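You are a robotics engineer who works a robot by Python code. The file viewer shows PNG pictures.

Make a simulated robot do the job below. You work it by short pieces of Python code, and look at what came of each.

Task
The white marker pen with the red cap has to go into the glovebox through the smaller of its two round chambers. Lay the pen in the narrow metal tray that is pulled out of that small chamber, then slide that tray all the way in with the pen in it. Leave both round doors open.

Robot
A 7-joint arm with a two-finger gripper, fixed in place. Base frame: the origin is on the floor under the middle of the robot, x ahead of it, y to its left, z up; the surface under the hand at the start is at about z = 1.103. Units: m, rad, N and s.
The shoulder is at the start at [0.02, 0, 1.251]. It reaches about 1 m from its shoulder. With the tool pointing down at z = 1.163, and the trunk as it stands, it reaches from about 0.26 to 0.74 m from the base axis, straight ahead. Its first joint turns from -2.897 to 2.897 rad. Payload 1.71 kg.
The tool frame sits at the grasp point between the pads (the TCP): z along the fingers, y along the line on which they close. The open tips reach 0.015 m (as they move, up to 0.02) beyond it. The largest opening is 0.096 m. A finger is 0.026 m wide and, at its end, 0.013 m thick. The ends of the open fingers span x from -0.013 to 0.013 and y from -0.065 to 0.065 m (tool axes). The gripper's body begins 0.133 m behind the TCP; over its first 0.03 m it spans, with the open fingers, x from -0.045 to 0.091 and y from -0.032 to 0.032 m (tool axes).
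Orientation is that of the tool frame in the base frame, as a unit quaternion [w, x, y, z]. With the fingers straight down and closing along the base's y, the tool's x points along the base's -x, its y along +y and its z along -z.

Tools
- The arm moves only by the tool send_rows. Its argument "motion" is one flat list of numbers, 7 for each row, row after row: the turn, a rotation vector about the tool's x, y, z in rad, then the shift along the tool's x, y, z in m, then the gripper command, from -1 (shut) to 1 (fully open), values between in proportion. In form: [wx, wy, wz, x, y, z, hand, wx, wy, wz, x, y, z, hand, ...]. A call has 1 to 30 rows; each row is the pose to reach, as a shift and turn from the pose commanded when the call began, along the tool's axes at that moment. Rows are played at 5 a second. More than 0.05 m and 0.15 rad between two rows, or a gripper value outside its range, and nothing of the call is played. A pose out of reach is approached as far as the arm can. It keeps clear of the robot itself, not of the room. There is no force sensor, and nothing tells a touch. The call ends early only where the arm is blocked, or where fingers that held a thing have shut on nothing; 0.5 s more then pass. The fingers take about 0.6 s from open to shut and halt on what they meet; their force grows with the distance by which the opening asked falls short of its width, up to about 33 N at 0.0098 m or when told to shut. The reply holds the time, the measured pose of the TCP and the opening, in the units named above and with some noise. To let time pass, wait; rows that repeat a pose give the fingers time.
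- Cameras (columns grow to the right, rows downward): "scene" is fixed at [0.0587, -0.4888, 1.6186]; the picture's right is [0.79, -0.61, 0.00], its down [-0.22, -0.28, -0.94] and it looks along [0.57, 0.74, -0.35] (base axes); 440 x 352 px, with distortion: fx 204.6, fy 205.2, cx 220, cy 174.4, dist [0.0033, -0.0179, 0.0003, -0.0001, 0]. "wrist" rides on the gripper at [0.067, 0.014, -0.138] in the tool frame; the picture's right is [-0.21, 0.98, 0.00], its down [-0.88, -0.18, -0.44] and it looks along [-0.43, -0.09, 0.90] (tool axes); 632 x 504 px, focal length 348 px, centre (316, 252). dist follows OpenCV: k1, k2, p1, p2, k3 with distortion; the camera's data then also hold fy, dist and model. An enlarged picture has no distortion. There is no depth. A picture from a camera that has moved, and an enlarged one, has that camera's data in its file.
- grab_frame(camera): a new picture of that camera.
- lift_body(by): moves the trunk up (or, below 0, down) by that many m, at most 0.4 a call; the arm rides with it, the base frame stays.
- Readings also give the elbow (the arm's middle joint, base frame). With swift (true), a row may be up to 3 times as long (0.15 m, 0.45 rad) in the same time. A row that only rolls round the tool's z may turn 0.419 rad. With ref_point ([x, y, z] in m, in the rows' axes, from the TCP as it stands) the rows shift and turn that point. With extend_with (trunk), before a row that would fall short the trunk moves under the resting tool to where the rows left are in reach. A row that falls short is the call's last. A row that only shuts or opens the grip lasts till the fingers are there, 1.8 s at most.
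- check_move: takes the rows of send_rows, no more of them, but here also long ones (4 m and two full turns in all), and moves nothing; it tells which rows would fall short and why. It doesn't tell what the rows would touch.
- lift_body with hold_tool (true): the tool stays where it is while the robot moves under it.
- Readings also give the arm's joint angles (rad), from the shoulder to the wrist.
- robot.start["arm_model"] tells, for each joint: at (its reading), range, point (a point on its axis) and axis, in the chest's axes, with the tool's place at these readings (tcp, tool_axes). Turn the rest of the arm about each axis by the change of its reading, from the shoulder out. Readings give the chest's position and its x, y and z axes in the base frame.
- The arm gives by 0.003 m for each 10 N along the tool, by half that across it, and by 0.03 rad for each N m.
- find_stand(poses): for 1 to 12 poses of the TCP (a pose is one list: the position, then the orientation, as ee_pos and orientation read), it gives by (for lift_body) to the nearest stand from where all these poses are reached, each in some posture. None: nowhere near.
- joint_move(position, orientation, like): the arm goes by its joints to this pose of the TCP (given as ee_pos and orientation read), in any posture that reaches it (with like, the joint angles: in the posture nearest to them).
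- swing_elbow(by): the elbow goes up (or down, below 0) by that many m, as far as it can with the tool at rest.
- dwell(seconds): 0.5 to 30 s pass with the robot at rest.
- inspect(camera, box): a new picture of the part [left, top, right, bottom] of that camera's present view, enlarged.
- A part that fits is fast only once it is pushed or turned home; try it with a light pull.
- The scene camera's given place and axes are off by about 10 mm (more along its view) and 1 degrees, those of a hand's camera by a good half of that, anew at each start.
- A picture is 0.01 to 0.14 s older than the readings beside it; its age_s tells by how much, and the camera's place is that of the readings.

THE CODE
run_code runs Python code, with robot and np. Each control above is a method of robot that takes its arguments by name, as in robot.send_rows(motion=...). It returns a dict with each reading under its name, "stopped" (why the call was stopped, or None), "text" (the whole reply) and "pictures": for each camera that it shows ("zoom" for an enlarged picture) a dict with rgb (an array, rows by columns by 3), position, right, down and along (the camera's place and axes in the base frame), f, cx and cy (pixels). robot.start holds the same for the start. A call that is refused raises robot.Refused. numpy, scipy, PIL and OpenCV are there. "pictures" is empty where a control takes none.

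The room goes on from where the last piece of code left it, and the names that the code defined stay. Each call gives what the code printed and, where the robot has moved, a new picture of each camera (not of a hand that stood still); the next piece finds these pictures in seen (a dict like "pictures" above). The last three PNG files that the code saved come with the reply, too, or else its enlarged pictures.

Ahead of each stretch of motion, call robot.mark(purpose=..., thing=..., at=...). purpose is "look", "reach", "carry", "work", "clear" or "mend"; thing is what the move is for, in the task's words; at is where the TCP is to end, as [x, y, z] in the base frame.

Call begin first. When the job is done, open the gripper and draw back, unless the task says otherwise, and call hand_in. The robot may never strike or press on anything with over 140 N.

Request:
begin()

```text
The code runs in /workdir/runs/start0.
t: 0.0
ee_pos: [0.4232, 0.3009, 1.3787]
orientation: [0.0, 0.0, 1.0, 0.0]
grip_width: 0.096
joint angles: [-0.536, 0.269, 0.185, 1.381, -0.059, 1.485, 0.719]
elbow: [0.1423, 0.078, 1.6279]
trunk travel left (down, up): [-0.329, 0.056]
chest position: [0.0203, -0.0009, 1.2508]
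chest axes: [[0.9999, 0.0001, -0.0166], [-0.0001, 1.0, -0.0001], [0.0166, 0.0001, 0.9999]]
at 0 s; pictures: scene, wrist
```

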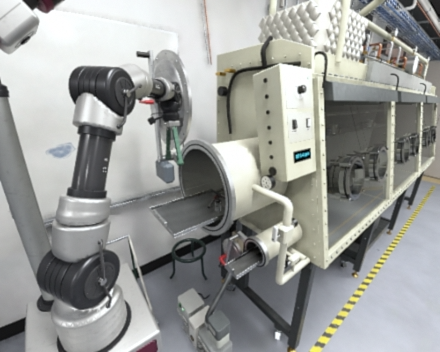

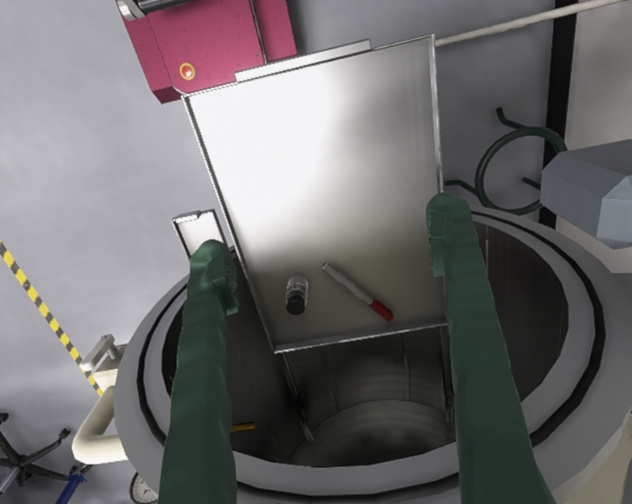

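```python
print(robot.start.keys())
print(robot.start['text'])
print(robot.start['arm_model'])
for k,v in robot.start['pictures'].items():
    print(k,{a:b for a,b in v.items() if a!='rgb'})
r=robot.inspect(camera='scene',box=[130,120,330,300])
r2=robot.inspect(camera='scene',box=[200,210,300,290])
r3=robot.inspect(camera='wrist',box=[260,230,420,358])
```

```text
dict_keys(['stopped', 'text', 't', 'ee_pos', 'orientation', 'grip_width', 'joint angles', 'elbow', 'trunk travel left (down, up)', 'chest position', 'chest axes', 'pictures', 'arm_model'])
t: 0.0
ee_pos: [0.4232, 0.3009, 1.3787]
orientation: [0.0, 0.0, 1.0, 0.0]
grip_width: 0.096
joint angles: [-0.536, 0.269, 0.185, 1.381, -0.059, 1.485, 0.719]
elbow: [0.1423, 0.078, 1.6279]
trunk travel left (down, up): [-0.329, 0.056]
chest position: [0.0203, -0.0009, 1.2508]
chest axes: [[0.9999, 0.0001, -0.0166], [-0.0001, 1.0, -0.0001], [0.0166, 0.0001, 0.9999]]
{'at': [-0.53651, 0.26896, 0.185, 1.38003, -0.05934, 1.48493, 0.71977], 'range': [[-2.86234, 2.86234], [-1.46608, 2.05949], [-2.56563, 2.56563], [0.03491, 2.56563], [-2.86234, 2.86234], [-2.00713, 2.00713], [-3.00197, 3.00197]], 'point': [[0.002, -0.0001, -0.1689], [-0.0008, -0.0001, 0.0004], [0.0249, 0.0163, 0.1173], [0.1126, 0.0793, 0.3804], [0.1965, 0.1506, 0.4123], [0.369, 0.3013, 0.3983], [0.3713, 0.3013, 0.3283]], 'axis': [[0.0166, 0.0001, -0.9999], [-0.5111, 0.8595, -0.0084], [0.2123, 0.1357, 0.9677], [-0.6555, 0.7542, 0.038], [0.7518, 0.6565, -0.061], [-0.6586, 0.7522, -0.0211], [0.0325, 0.0004, -0.9995]], 'slides': [False, False, False, False, False, False, False], 'tcp': [0.3774, 0.3014, 0.1414], 'tool_axes': [[-0.9995, 0.0004, -0.0325], [0.0003, 1.0, 0.0004], [0.0325, 0.0004, -0.9995]]}
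scene {'position': array([ 0.0587, -0.4888,  1.6186]), 'right': array([ 0.7894, -0.6138,  0.    ]), 'down': array([-0.2157, -0.2774, -0.9362]), 'along': array([ 0.5747,  0.7391, -0.3514]), 'f': 204.6, 'cx': 220.0, 'cy': 174.4, 'fy': 205.2, 'dist': array([ 0.0033, -0.0179,  0.0003, -0.0001,  0.    ]), 'model': 'radial', 'age_s': 0.041}
wrist {'position': array([0.3574, 0.3148, 1.5163]), 'right': array([2.062e-01, 9.785e-01, 3.000e-04]), 'down': array([ 0.8764, -0.1848,  0.4447]), 'along': array([ 0.4352, -0.0915, -0.8957]), 'f': 348.1, 'cx': 316.0, 'cy': 252.0, 'age_s': 0.024}
at 0 s; pictures: 002_zoom.png, 003_zoom.png, 004_zoom.png
```

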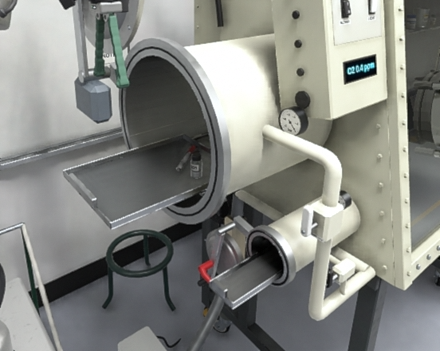

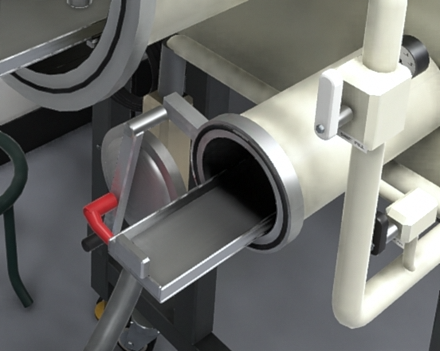

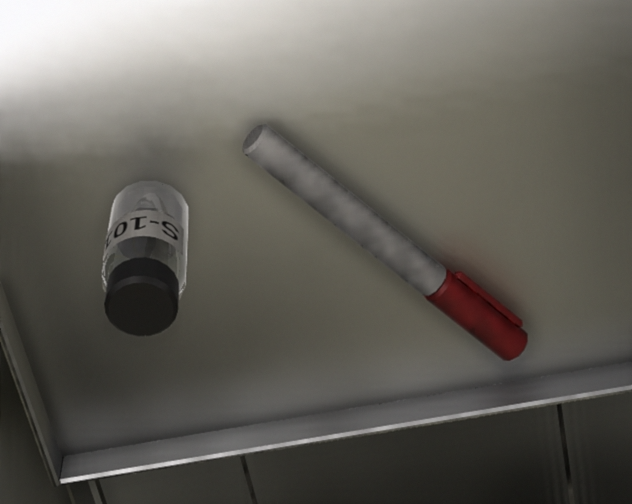

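```python
from PIL import Image, ImageDraw
import cv2
from scipy.spatial.transform import Rotation as R
np.set_printoptions(precision=4,suppress=True)
def ray(p,u,v):
    x=(u-p['cx'])/p['f']; y=(v-p['cy'])/p.get('fy',p['f'])
    if p.get('dist') is not None:
        q=cv2.undistortPoints(np.array([[[x,y]]],float),np.eye(3),np.array(p['dist']))[0,0]; x,y=q
    d=p['right']*x+p['down']*y+p['along']; return np.array(p['position']),d/np.linalg.norm(d)
def onz(p,u,v,z):
    o,d=ray(p,u,v); return o+d*(z-o[2])/d[2]
def tri(*rs):
    A=np.zeros((3,3));b=np.zeros(3)
    for o,d in rs:
        M=np.eye(3)-np.outer(d,d);A+=M;b+=M@o
    X=np.linalg.solve(A,b)
    return X,[float(np.linalg.norm(np.cross(X-o,d))) for o,d in rs]
def proj(p,X):
    d=np.array(X)-p['position']; z=d@p['along']
    return np.array([p['cx']+p['f']*(d@p['right'])/z,p['cy']+p.get('fy',p['f'])*(d@p['down'])/z])
def save(p,name,s=2,gamma=1.0):
    a=p['rgb'] if isinstance(p,dict) else p
    a=(255*(a/255.)**gamma).astype(np.uint8)
    im=Image.fromarray(a); im=im.resize((int(im.width*s),int(im.height*s)),Image.BICUBIC); im.save(name)
def zoom(cam,box):
    return robot.inspect(camera=cam,box=list(box))['pictures']['zoom']
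W0=robot.start['pictures']['wrist']; S0=robot.start['pictures']['scene']
zs_small=r2['pictures']['zoom']; zw_pen=r3['pictures']['zoom']
zs_big=zoom('scene',[145,175,235,247])
zs_pen=zoom('scene',[190,178,240,218])
for z in (zs_big,zs_pen,zw_pen): print({a:b for a,b in z.items() if a!='rgb'},z['rgb'].shape)
save(zs_big,'a.png',2.5,0.8);save(zs_pen,'b.png',2.5,0.6);save(W0,'c.png',2,0.8)
```

```text
{'position': array([ 0.0587, -0.4888,  1.6186]), 'right': array([ 0.7894, -0.6138,  0.    ]), 'down': array([-0.2157, -0.2774, -0.9362]), 'along': array([ 0.5747,  0.7391, -0.3514]), 'f': 999.8, 'cx': 366.4, 'cy': -3.1, 'age_s': 0.041} (351, 440, 3)
{'position': array([ 0.0587, -0.4888,  1.6186]), 'right': array([ 0.7894, -0.6138,  0.    ]), 'down': array([-0.2157, -0.2774, -0.9362]), 'along': array([ 0.5747,  0.7391, -0.3514]), 'f': 1800.5, 'cx': 263.7, 'cy': -31.9, 'age_s': 0.041} (351, 440, 3)
{'position': array([0.3574, 0.3148, 1.5163]), 'right': array([0.2062, 0.9785, 0.0003]), 'down': array([ 0.8764, -0.1848,  0.4447]), 'along': array([ 0.4352, -0.0915, -0.8957]), 'f': 1370.6, 'cx': 221.5, 'cy': 86.6, 'age_s': 0.024} (504, 632, 3)
at 0 s; pictures: a.png, b.png, c.png
```

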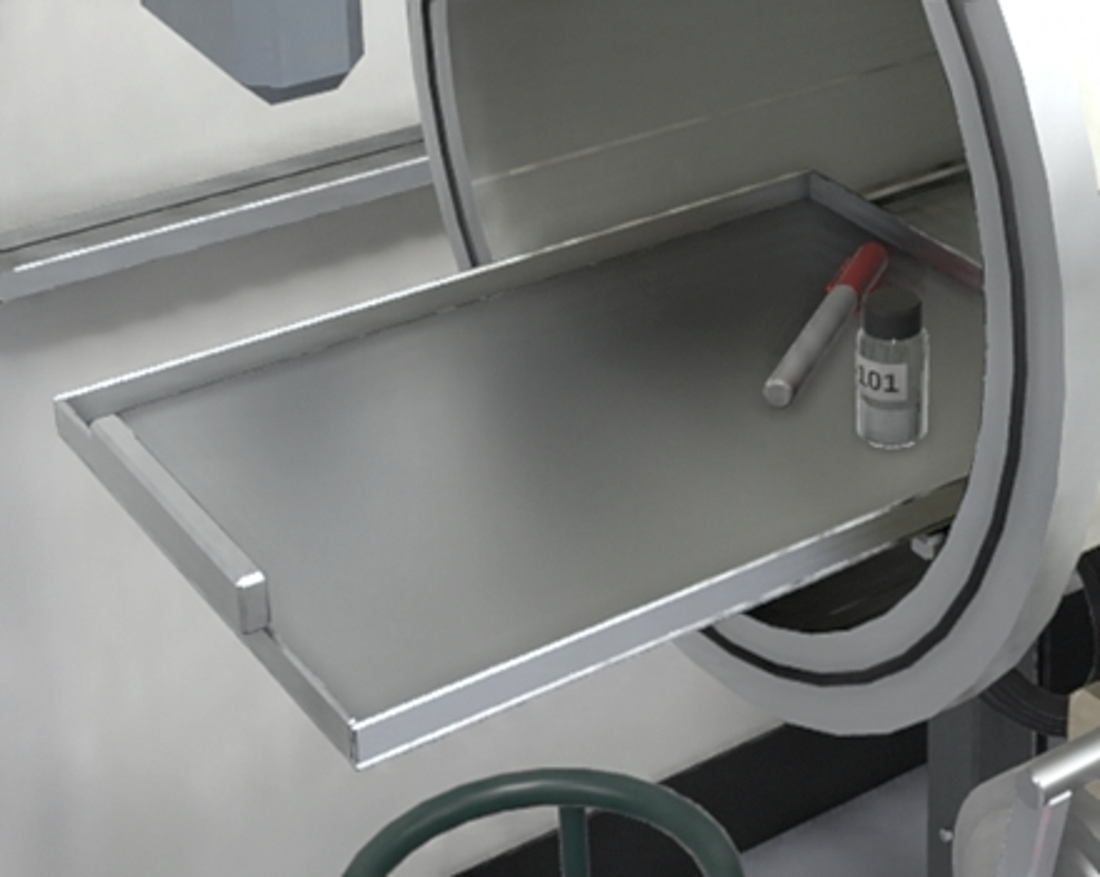

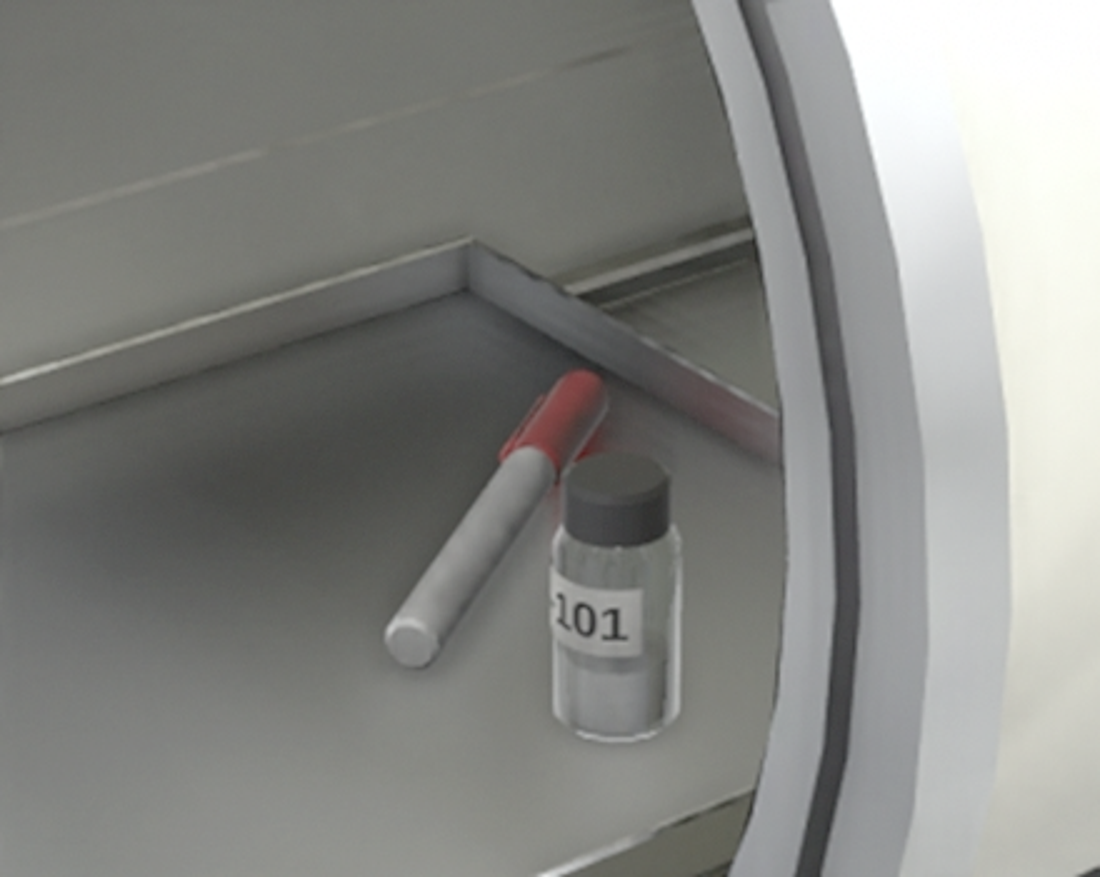

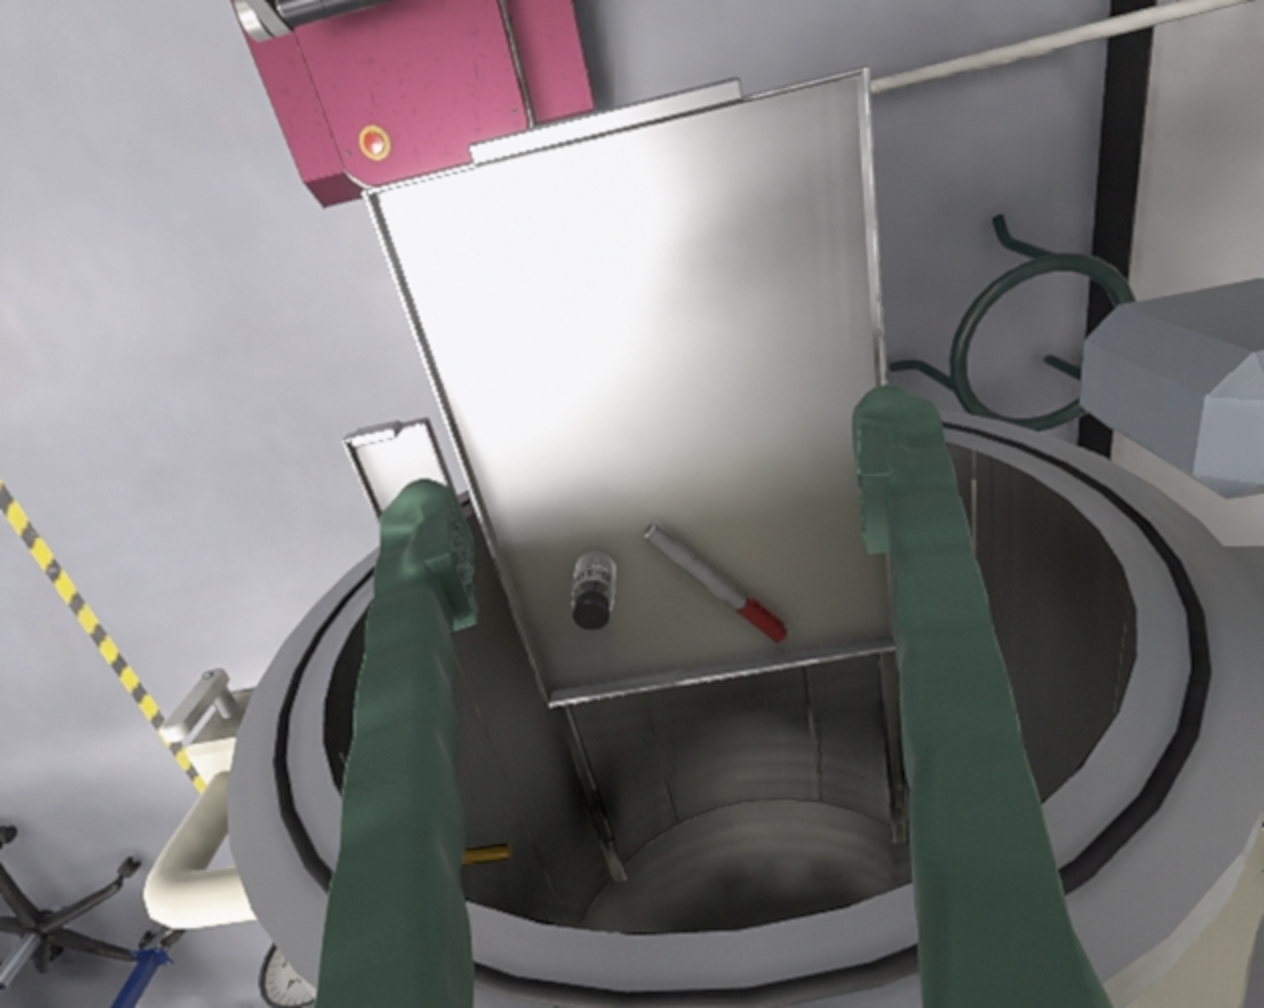

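```python
def T(name,*a):
    X,e=tri(*[ray(p,u/s,v/s) for p,u,v,s in a]); print(name,X,np.round(e,4)); return X
pw=T('pen white',(zs_pen,412,641,2.5),(zw_pen,254,138,1))
pr=T('pen red',(zs_pen,585,390,2.5),(zw_pen,516,347,1))
print(np.linalg.norm(pr-pw))
bt=T('bottle top',(zs_pen,617,478,2.5),(zw_pen,141,307,1))
c1=T('tray nr',(zs_big,355,722,2.5),(W0,366,190,2))
c2=T('tray nl',(zs_big,55,400,2.5),(W0,867,69,2))
h1=T('handle r',(zs_big,238,578,2.5),(W0,471,145,2))
h2=T('handle l',(zs_big,92,422,2.5),(W0,739,79,2))
s1=T('small tray nr',(zs_small,160,290,1),(W0,345,439,2))
s2=T('small tray nl',(zs_small,108,240,1),(W0,429,420,2))
print(onz(W0,550/2,706/2,c1[2]),onz(zs_big,810/2.5,172/2.5,c1[2]))
za=zoom('wrist',[160,195,250,267]);zb=zoom('scene',[215,225,285,281]);zc=zoom('scene',[130,40,290,240])
save(za,'a.png',1.5,1);save(zb,'b.png',2.5,0.8);save(zc,'c.png',3,0.9)
```

```text
pen white [0.5843 0.2789 1.0908] [0.0019 0.0019]
pen red [0.6946 0.3589 1.0907] [0.0014 0.0014]
0.13624682871885385
bottle top [0.6106 0.2345 1.1435] [0.0016 0.0016]
tray nr [0.3396 0.171  1.1001] [0.0033 0.0033]
tray nl [0.3383 0.4426 1.0986] [0.0042 0.0042]
handle r [0.3312 0.2385 1.1238] [0.004 0.004]
handle l [0.3307 0.3742 1.1227] [0.004 0.004]
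small tray nr [0.5321 0.0001 0.8959] [0.003 0.003]
small tray nl [0.5321 0.0832 0.8941] [0.0018 0.0018]
[0.7185 0.1735 1.1001] [0.7096 0.4339 1.1001]
at 0 s; pictures: a.png, b.png, c.png
```

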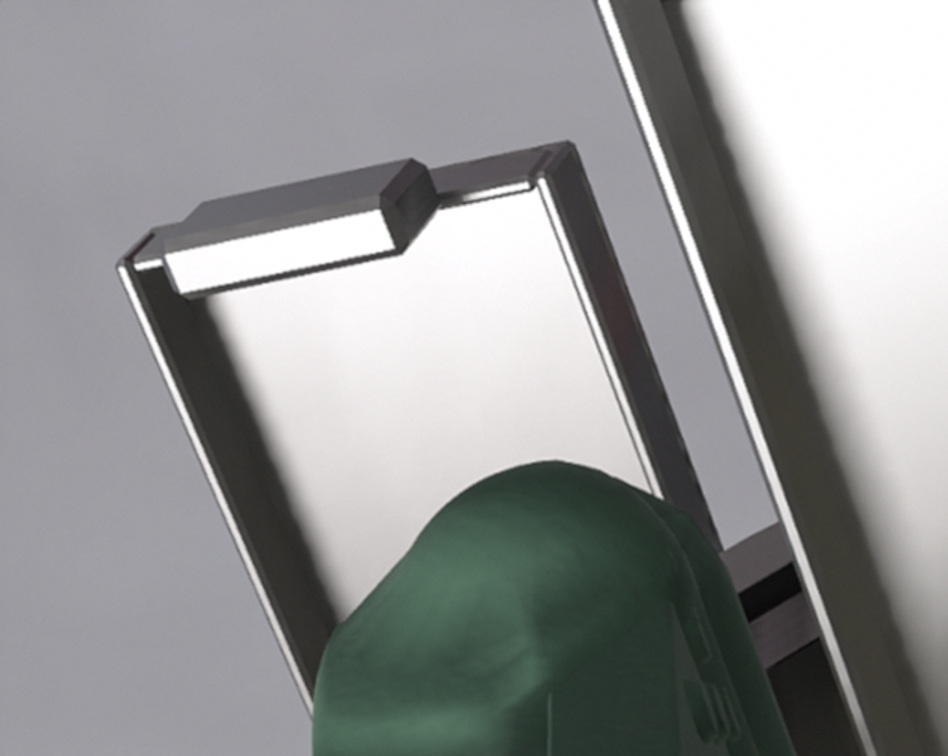

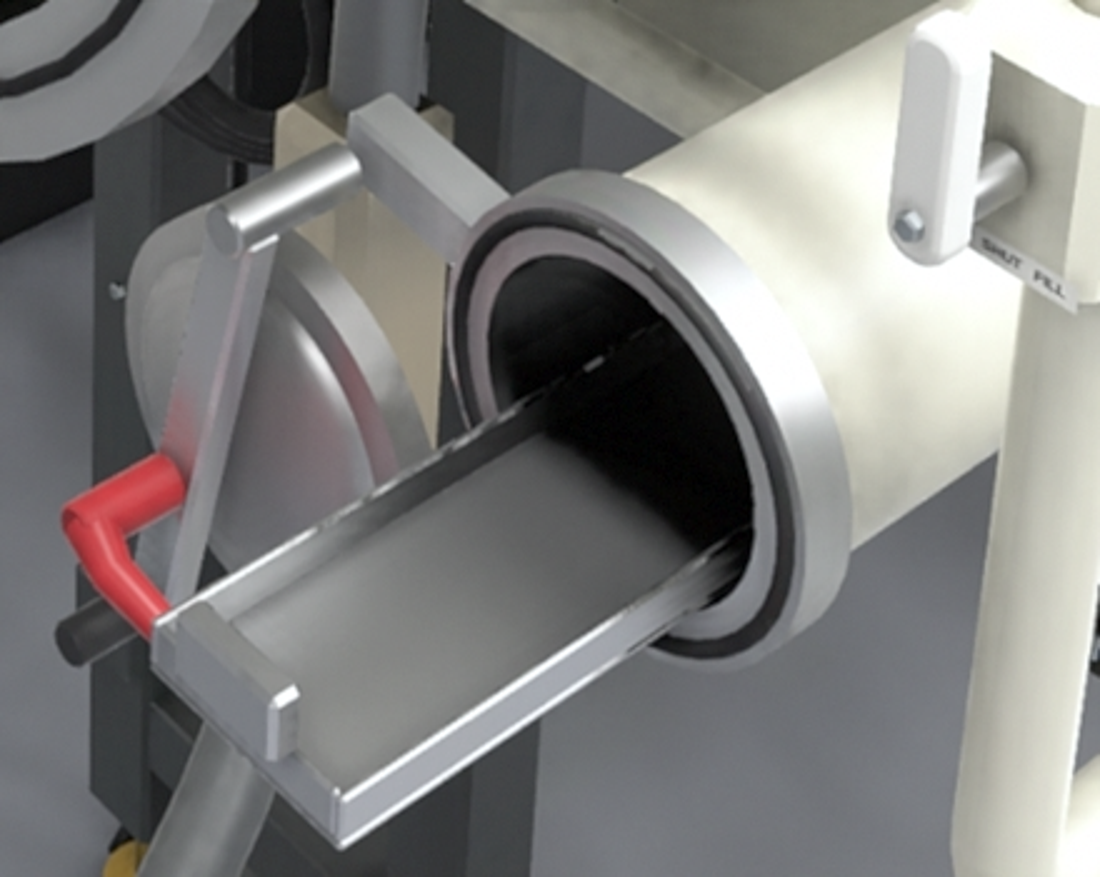

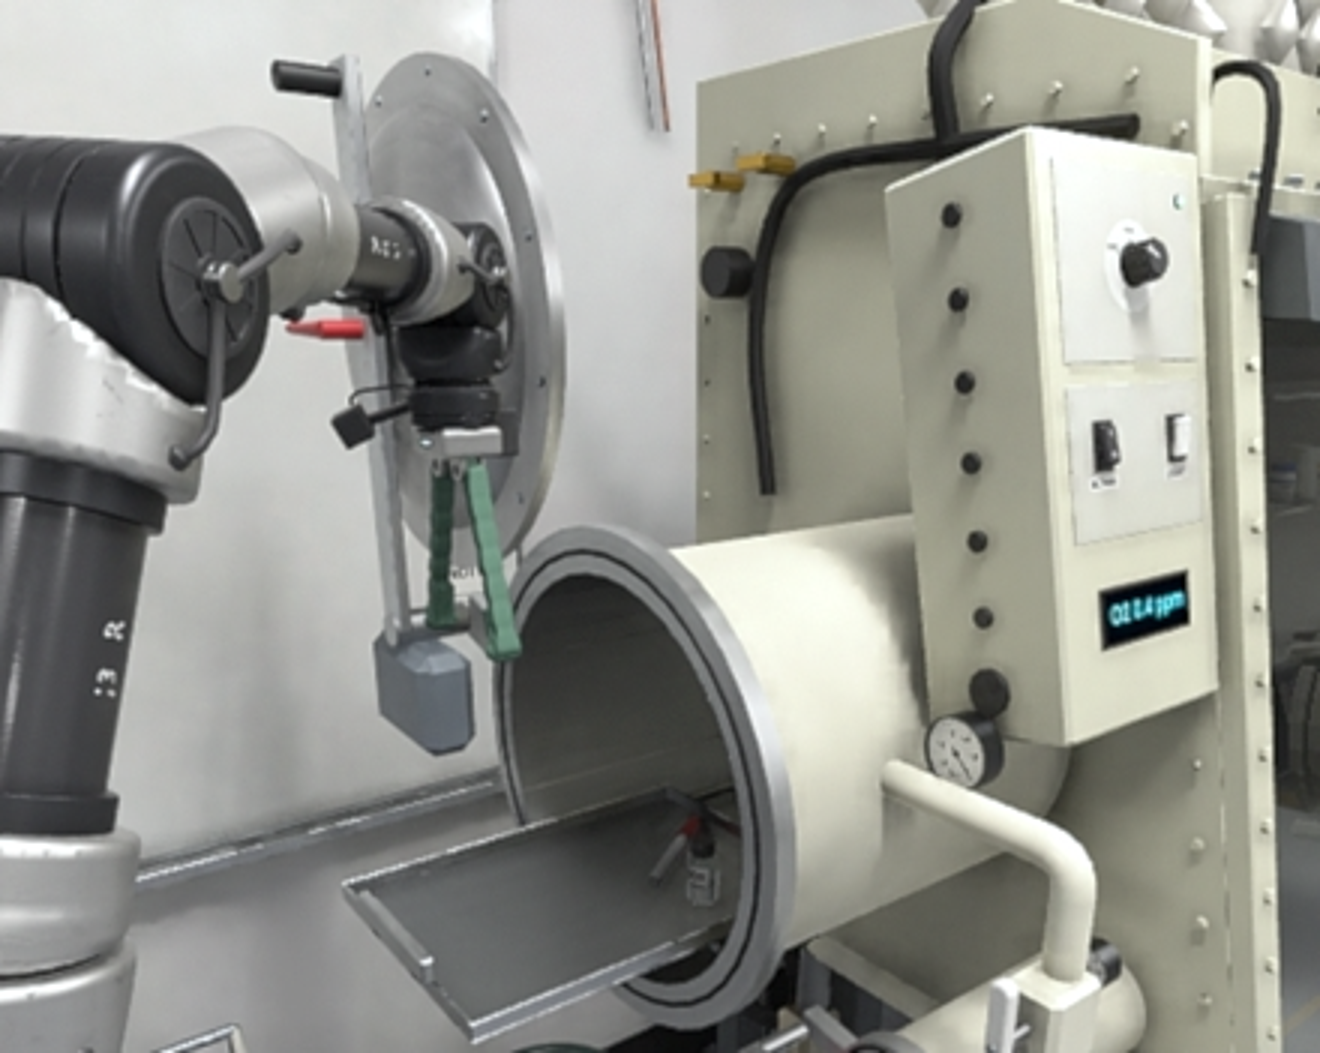

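```python
from scipy.optimize import least_squares
def onx(p,u,v,x):
    o,d=ray(p,u,v); return o+d*(x-o[0])/d[0]
# black O-ring of large chamber
oW=[(W0,u/2,v/2) for u,v in [(376,565),(310,640),(281,730),(285,820),(325,885),(480,970),(560,990),(680,996),(800,986),(910,960),(1070,880),(1160,800),(1200,680),(1190,600),(1140,520),(1060,460),(960,428)]]
oS=[(zc,u/3,v/3) for u,v in [(505,690),(520,603),(550,562),(590,549),(640,565),(690,620),(735,705),(755,790),(757,870),(740,950),(715,990),(670,1004),(630,985)]]
def res(q):
    out=[]
    for p,u,v in oW+oS:
        X=onx(p,u,v,q[0]); out.append(np.hypot(X[1]-q[1],X[2]-q[2])-q[3])
    return out
f=least_squares(res,[0.58,0.3,1.2,0.2]);print(f.x,np.round(f.fun,4))
xb=f.x[0]
for nm,a in [('inner top',(zc,590/3,575/3)),('inner w',(W0,680/2,933/2)),('inner w2',(W0,1136/2,640/2)),('outer',(zc,575/3,527/3)),('outer w',(W0,228/2,780/2))]:
    X=onx(*a,xb);print(nm,X,np.hypot(X[1]-f.x[1],X[2]-f.x[2]))
# small mouth, centre assumed at tray centre y
ys=(s1[1]+s2[1])/2
sS=[(zb,u/2.5,v/2.5) for u,v in [(495,400),(488,330),(505,280),(545,256),(600,262),(660,305),(715,380),(750,480),(750,560),(730,595)]]
def res2(q):
    return [np.hypot(*(onx(p,u,v,q[0])[1:]-[ys,q[1]]))-q[2] for p,u,v in sS]
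f2=least_squares(res2,[0.7,0.9,0.05]);print(ys,f2.x,f2.fun)
for u,v in [(449,330),(560,198),(810,540),(700,665)]:
    X=onx(zb,u/2.5,v/2.5,f2.x[0]);print(X,np.hypot(X[1]-ys,X[2]-f2.x[1]))
T('small corner r',(zb,340,795,2.5),(za,122,265,1.5))
T('small corner l',(zb,155,622,2.5),(za,541,180,1.5))
T('small corner l bottom',(zb,153,668,2.5),(za,570,143,1.5))
T('small handle top r',(zb,285,695,2.5),(za,175,273,1.5))
T('small handle top l',(zb,195,608,2.5),(za,392,232,1.5))
zg=zoom('scene',[160,80,220,128]); save(zg,'a.png',2.5,0.8)
for yy in(-0.055,0.055): print(proj(zg,[0.4232,0.3009+yy,1.3787-0.015])*2.5)
```

```text
[0.557  0.3054 1.1946 0.2169] [-0.0006  0.0004 -0.0025 -0.0002 -0.0004 -0.0027 -0.0024 -0.0029 -0.0024
 -0.0016 -0.0011  0.0001 -0.0023 -0.0027 -0.0018  0.0021  0.0003  0.0002
  0.0002  0.0008  0.0031  0.0079  0.0064  0.0066  0.0009 -0.0055 -0.0063
 -0.0013  0.0039  0.0039]
inner top [0.557  0.3333 1.3889] 0.19632604618091704
inner w [0.557  0.287  1.3909] 0.19715733672555083
inner w2 [0.557  0.4682 1.3027] 0.19539107368552072
outer [0.557  0.356  1.4291] 0.2399419567202651
outer w [0.557  0.0942 1.2997] 0.23589007957113717
0.041647510472766075 [0.6831 0.9118 0.0565] [ 0.0006 -0.     -0.0007 -0.0009  0.0007  0.001   0.0002 -0.0011 -0.0002
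  0.0004]
[0.6831 0.1155 0.9009] 0.07464564761086342
[0.6831 0.0708 0.9807] 0.07480232977982847
[ 0.6831 -0.0342  0.924 ] 0.07684936226529727
[0.6831 0.0015 0.8487] 0.07481617787309026
small corner r [ 0.5324 -0.0009  0.899 ] [0.0028 0.0028]
small corner l [0.532  0.0786 0.8992] [0.0033 0.0033]
small corner l bottom [0.5317 0.0792 0.8813] [0.0031 0.0031]
small handle top r [0.5292 0.0189 0.9209] [0.003 0.003]
small handle top l [0.5297 0.0585 0.921 ] [0.003 0.003]
[ 373.1978 1529.3901]
[ 163.1614 1422.7222]
at 0 s; pictures: a.png
```

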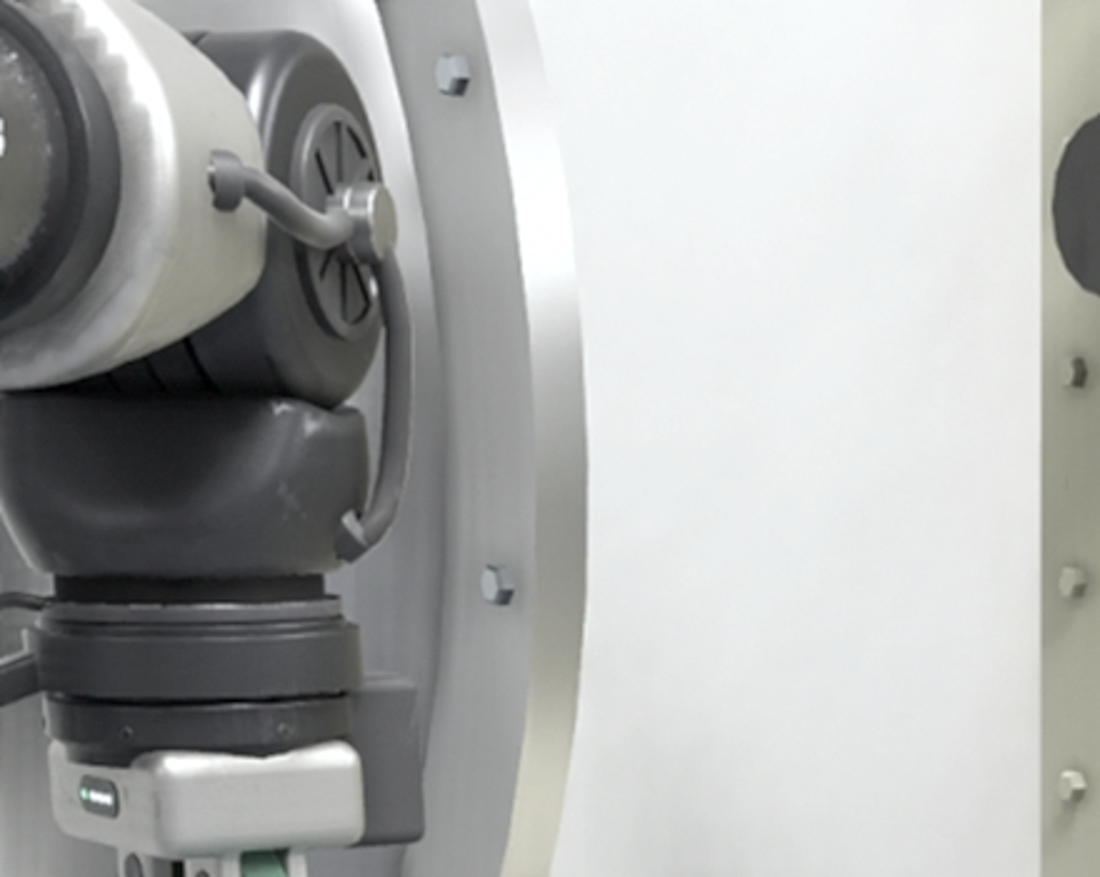

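```python
zg=zoom('scene',[145,105,225,169]); 
im=Image.fromarray(zg['rgb']).resize((1100,880),Image.BICUBIC);d=ImageDraw.Draw(im)
def mk(d,uv,c='red'): d.ellipse([uv[0]-3,uv[1]-3,uv[0]+3,uv[1]+3],outline=c)
for yy in(-0.055,0.055):
    for zz in (0,0.015):
        uv=proj(zg,[0.4232,0.3009+yy,1.3787-zz])*2.5; print(uv); mk(d,uv)
mk(d,proj(zg,W0['position'])*2.5,'blue')
mk(d,proj(zg,[0.4232,0.3009,1.3787+0.133])*2.5,'yellow')
im.save('a.png')
save(robot.grab_frame(camera='scene')['pictures']['scene'],'b.png',3,0.8)
im=Image.fromarray(W0['rgb']).resize((1264,1008),Image.BICUBIC);d=ImageDraw.Draw(im)
for yy in(-0.048,0.048,-0.065,0.065):
    for zz in (0,0.015):
      for xx in (-0.013,0,0.013):
        uv=proj(W0,[0.4232+xx,0.3009+yy,1.3787-zz])*2; mk(d,uv)
im.save('c.png')
```

```text
[482.3421 756.2732]
[485.7734 804.3551]
[324.2143 680.0709]
[328.2461 724.3542]
at 0 s; pictures: a.png, b.png, c.png
```

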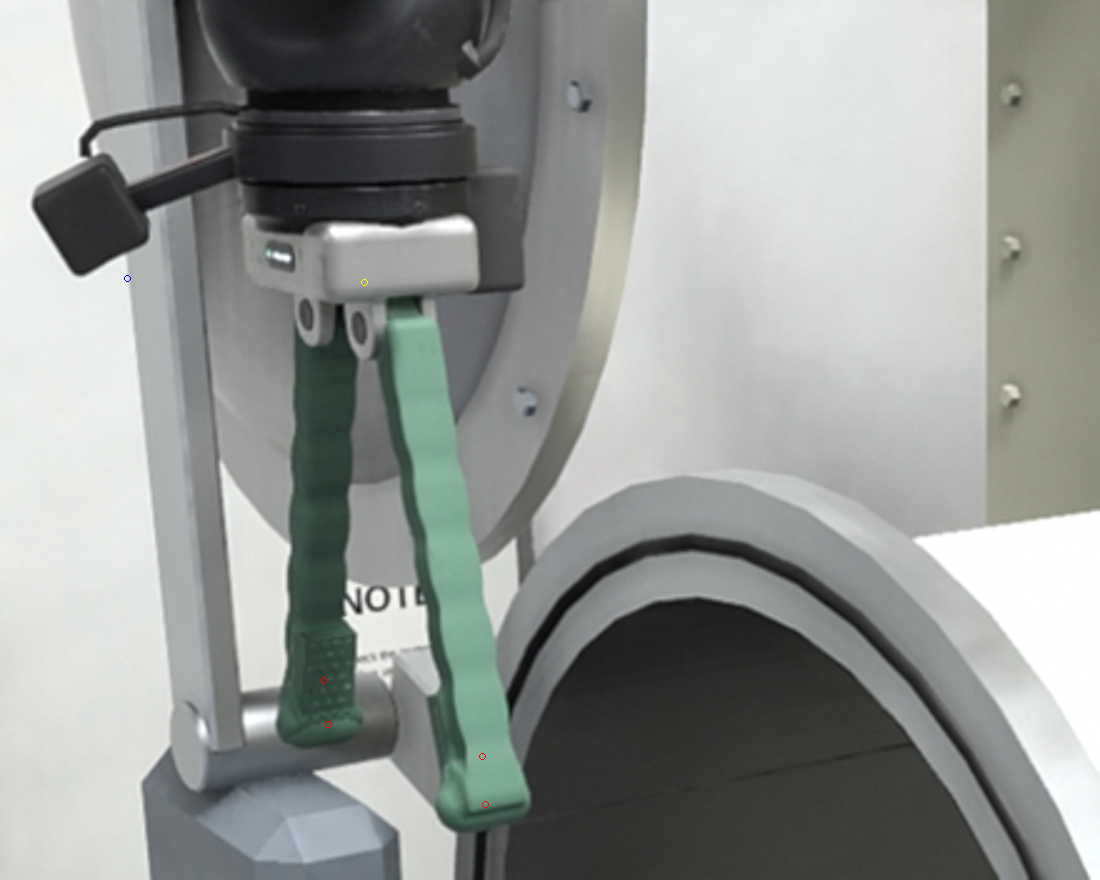

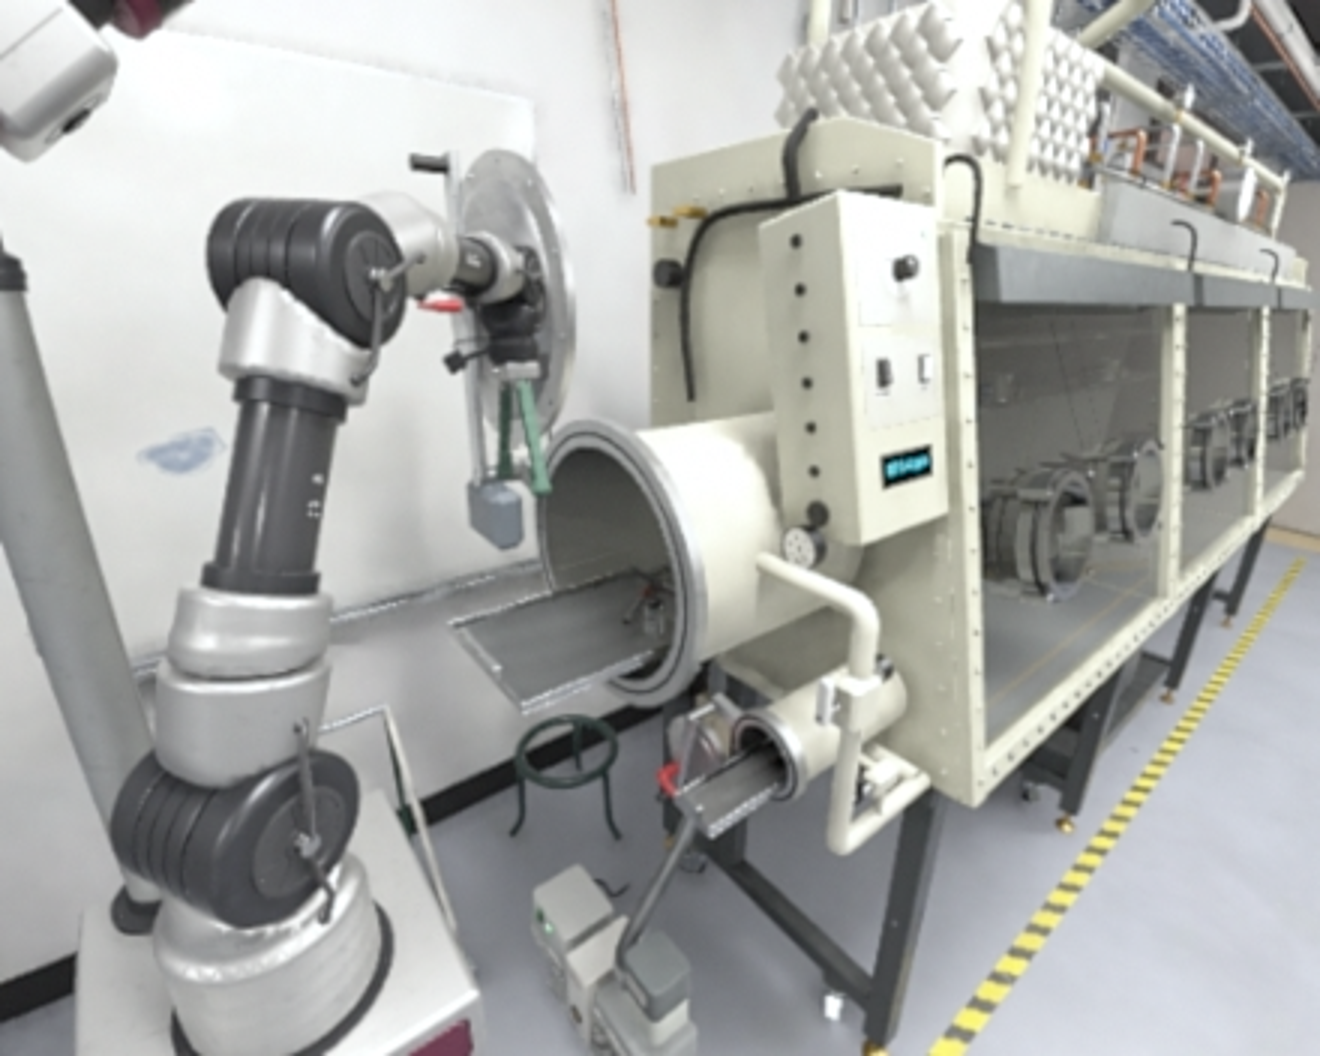

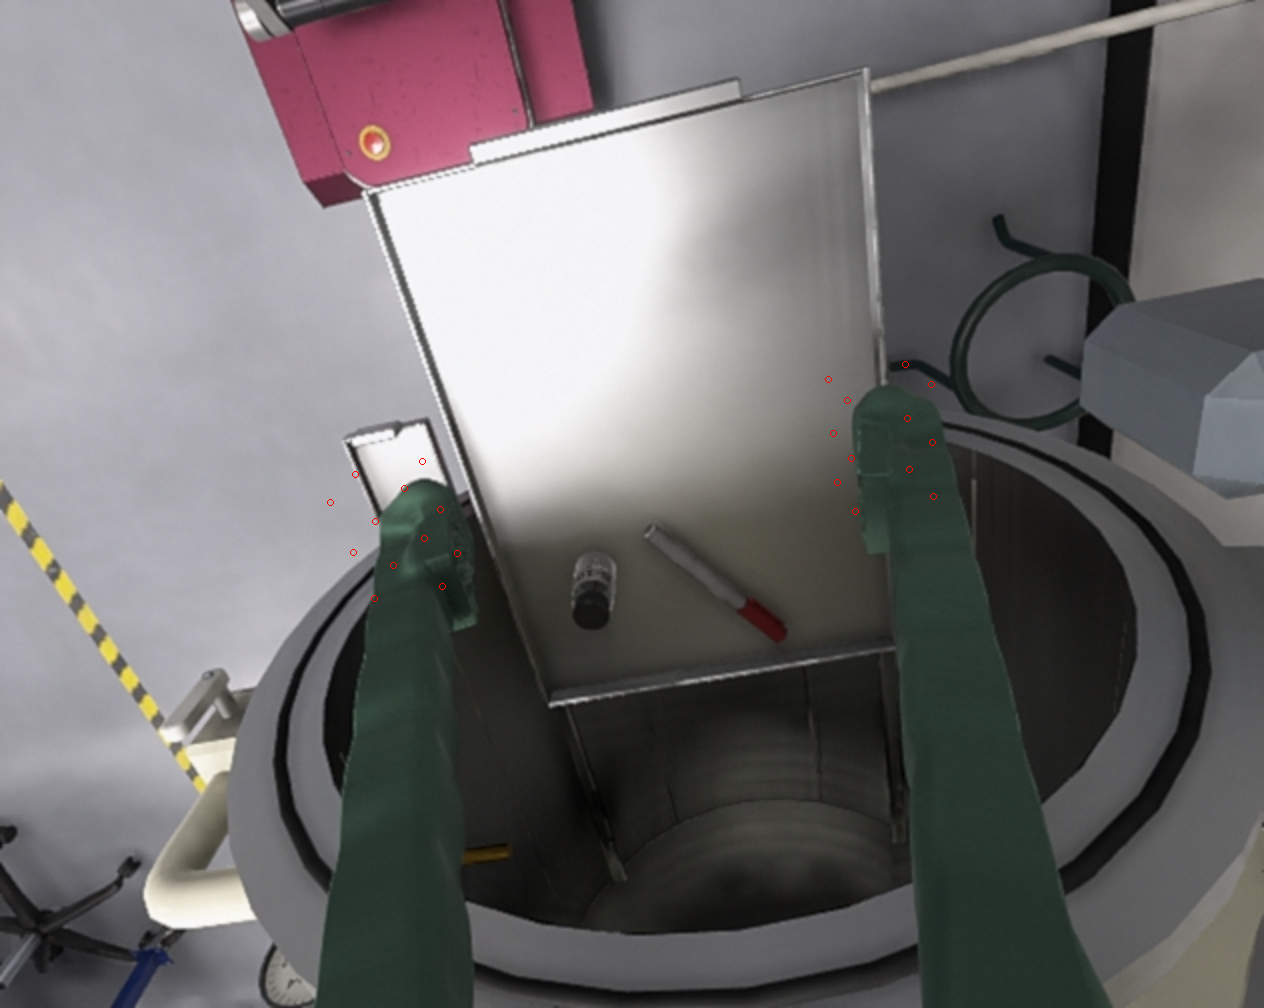

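```python
zf=zoom('scene',[160,146,190,170]); save(zf,'a.png',2,0.7)
zl=zoom('wrist',[170,228,280,328]); zr=zoom('wrist',[400,185,510,285])
print(zl['rgb'].shape)
save(np.hstack([zl['rgb'],zr['rgb']]),'b.png',1.2,0.6)
def q2R(q): return R.from_quat([q[1],q[2],q[3],q[0]])
def R2q(r): q=r.as_quat(); return [float(q[3]),float(q[0]),float(q[1]),float(q[2])]
R0=q2R([0,0,1,0])
def ori(az,th): # fingers lean forward by th toward azimuth az (deg), camera underneath
    return R.from_euler('z',az,degrees=True)*R.from_euler('y',-th,degrees=True)*R0
cmdP=np.array(robot.start['ee_pos'],float); cmdR=R0
def rows_for(poses,P=None,Rr=None):
    P=cmdP if P is None else P; Rr=cmdR if Rr is None else Rr
    m=[]
    for p,r,g in poses:
        m+=list((Rr.inv()*r).as_rotvec())+list(Rr.inv().apply(np.array(p)-P))+[g]
    return [float(x) for x in m]
print(ori(36,40).as_matrix())
c=robot.check_move(motion=rows_for([([0.52,0.27,1.22],ori(36,40),0),([0.63,0.312,1.11],ori(36,40),0),([0.50,0.25,1.2],ori(30,40),0),([0.48,0.04,1.2],ori(0,40),0),([0.5,0.04,1.02],ori(0,40),0),([0.61,0.04,0.91],ori(0,40),0),([0.49,0.04,0.91],ori(0,65),0),([0.7,0.04,0.91],ori(0,65),0)]))
print(c)
```

```text
(504, 632, 3)
[[-0.6197 -0.5878  0.52  ]
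 [-0.4503  0.809   0.3778]
 [-0.6428 -0.     -0.766 ]]
{'stopped': None, 'text': 'every row is in reach', 'every row is in reach': '', 'pictures': {}}
at 0 s; pictures: scene, wrist, a.png, b.png
```

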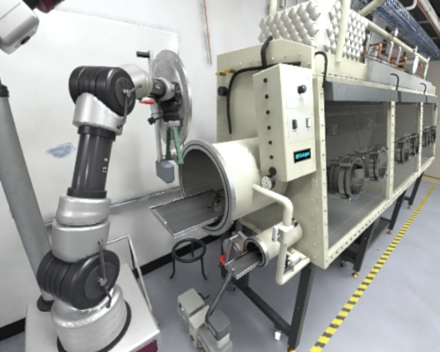

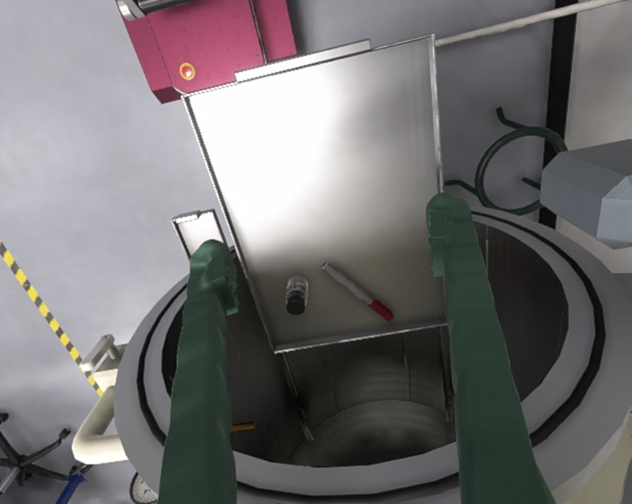

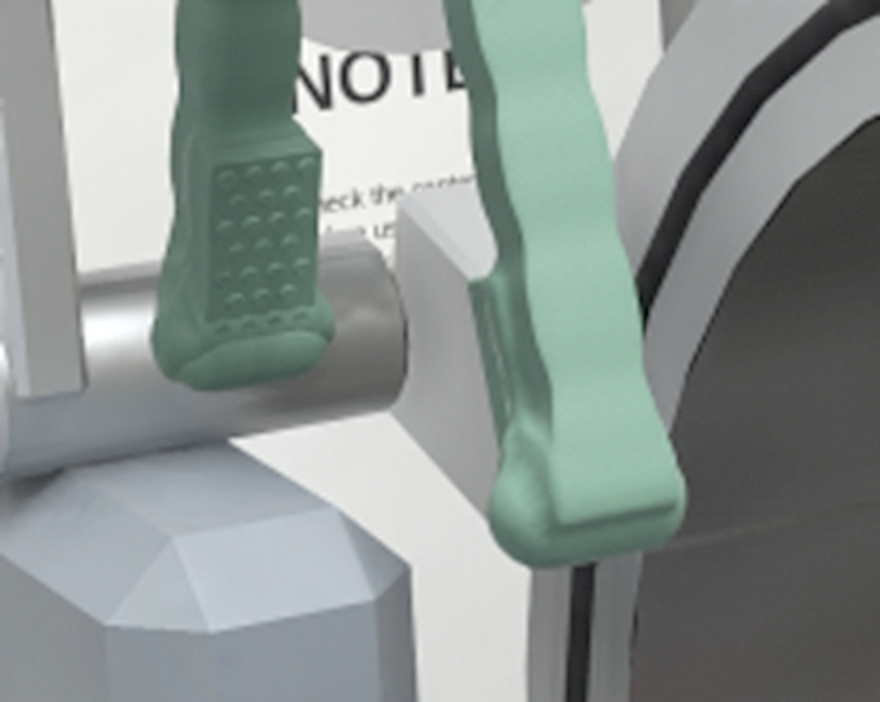

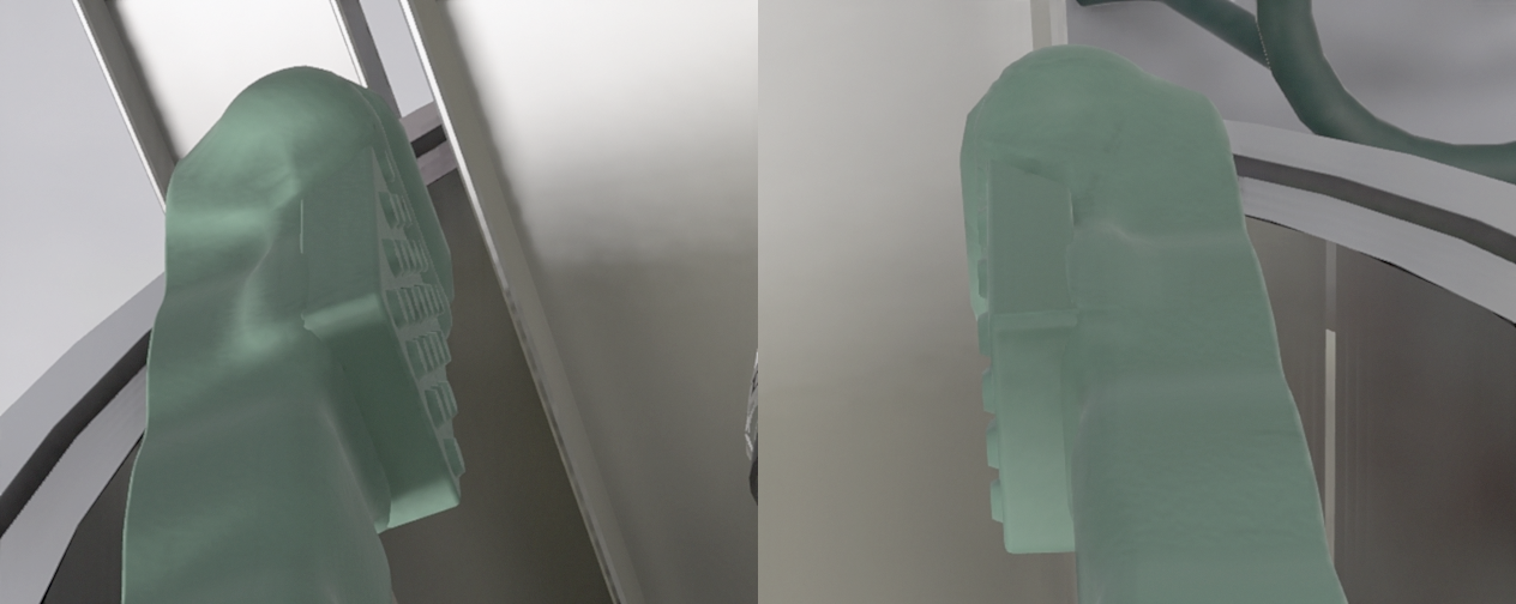

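```python
AM=robot.start['arm_model']
q0=np.array(AM['at']);PT=np.array(AM['point']);AX=np.array(AM['axis'])
CH=np.array(robot.start['chest position']);CA=np.array(robot.start['chest axes']).T
def fk(q,dz=0):
    Rr=np.eye(3);t=np.zeros(3);pts=[];axs=[]
    for i in range(7):
        pts.append(Rr@PT[i]+t);axs.append(Rr@AX[i])
        Ri=R.from_rotvec(AX[i]/np.linalg.norm(AX[i])*(q[i]-q0[i])).as_matrix()
        t=t+Rr@(PT[i]-Ri@PT[i]);Rr=Rr@Ri
    c=CH+[0,0,dz]
    p=CA@(Rr@np.array(AM['tcp'])+t)+c
    return p,CA@Rr@np.array(AM['tool_axes']).T,[CA@x+c for x in pts],[CA@a for a in axs]
print(fk(q0)[:2]); print(np.array(fk(q0)[2]))
CA2=CA.copy()
CA=CA2.T; print(fk(q0)[:2],fk(q0)[2][3]); CA=CA2
```

```text
(array([0.4   , 0.3006, 1.3859]), array([[-0.9999,  0.0002,  0.0159],
       [ 0.0003,  1.    ,  0.0003],
       [-0.0159,  0.0003, -0.9999]]))
[[ 0.0195 -0.001   1.0819]
 [ 0.0195 -0.001   1.2512]
 [ 0.0471  0.0154  1.3677]
 [ 0.1392  0.0784  1.6293]
 [ 0.2236  0.1498  1.6598]
 [ 0.3958  0.3005  1.6429]
 [ 0.397   0.3005  1.5729]]
(array([0.3953, 0.3004, 1.3985]), array([[-0.9989,  0.0004,  0.0491],
       [ 0.0005,  1.    ,  0.0005],
       [-0.0491,  0.0005, -0.9989]])) [0.1266 0.0784 1.633 ]
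at 0 s; pictures: none, as the robot has not moved
```

```python
g=robot.grab_frame(camera='wrist');print(g['text']);print({a:b for a,b in g['pictures']['wrist'].items() if a!='rgb'})
zq=zoom('scene',[20,50,245,230])
im=Image.fromarray(zq['rgb']).resize((1320,1056),Image.BICUBIC);d=ImageDraw.Draw(im)
p,Rm,pts,axs=fk(q0)
for X in pts+[p]: mk(d,proj(zq,X)*3,'red')
mk(d,proj(zq,robot.start['ee_pos'])*3,'yellow');mk(d,proj(zq,np.array(robot.start['ee_pos'])+[0,0,0.257])*3,'yellow');mk(d,proj(zq,robot.start['elbow'])*3,'yellow')
im.save('a.png')
```

```text
taken
{'position': array([0.3574, 0.3148, 1.5163]), 'right': array([0.2062, 0.9785, 0.0003]), 'down': array([ 0.8764, -0.1848,  0.4447]), 'along': array([ 0.4352, -0.0915, -0.8957]), 'f': 348.1, 'cx': 316.0, 'cy': 252.0, 'age_s': 0.024}
at 0 s; pictures: a.png
```

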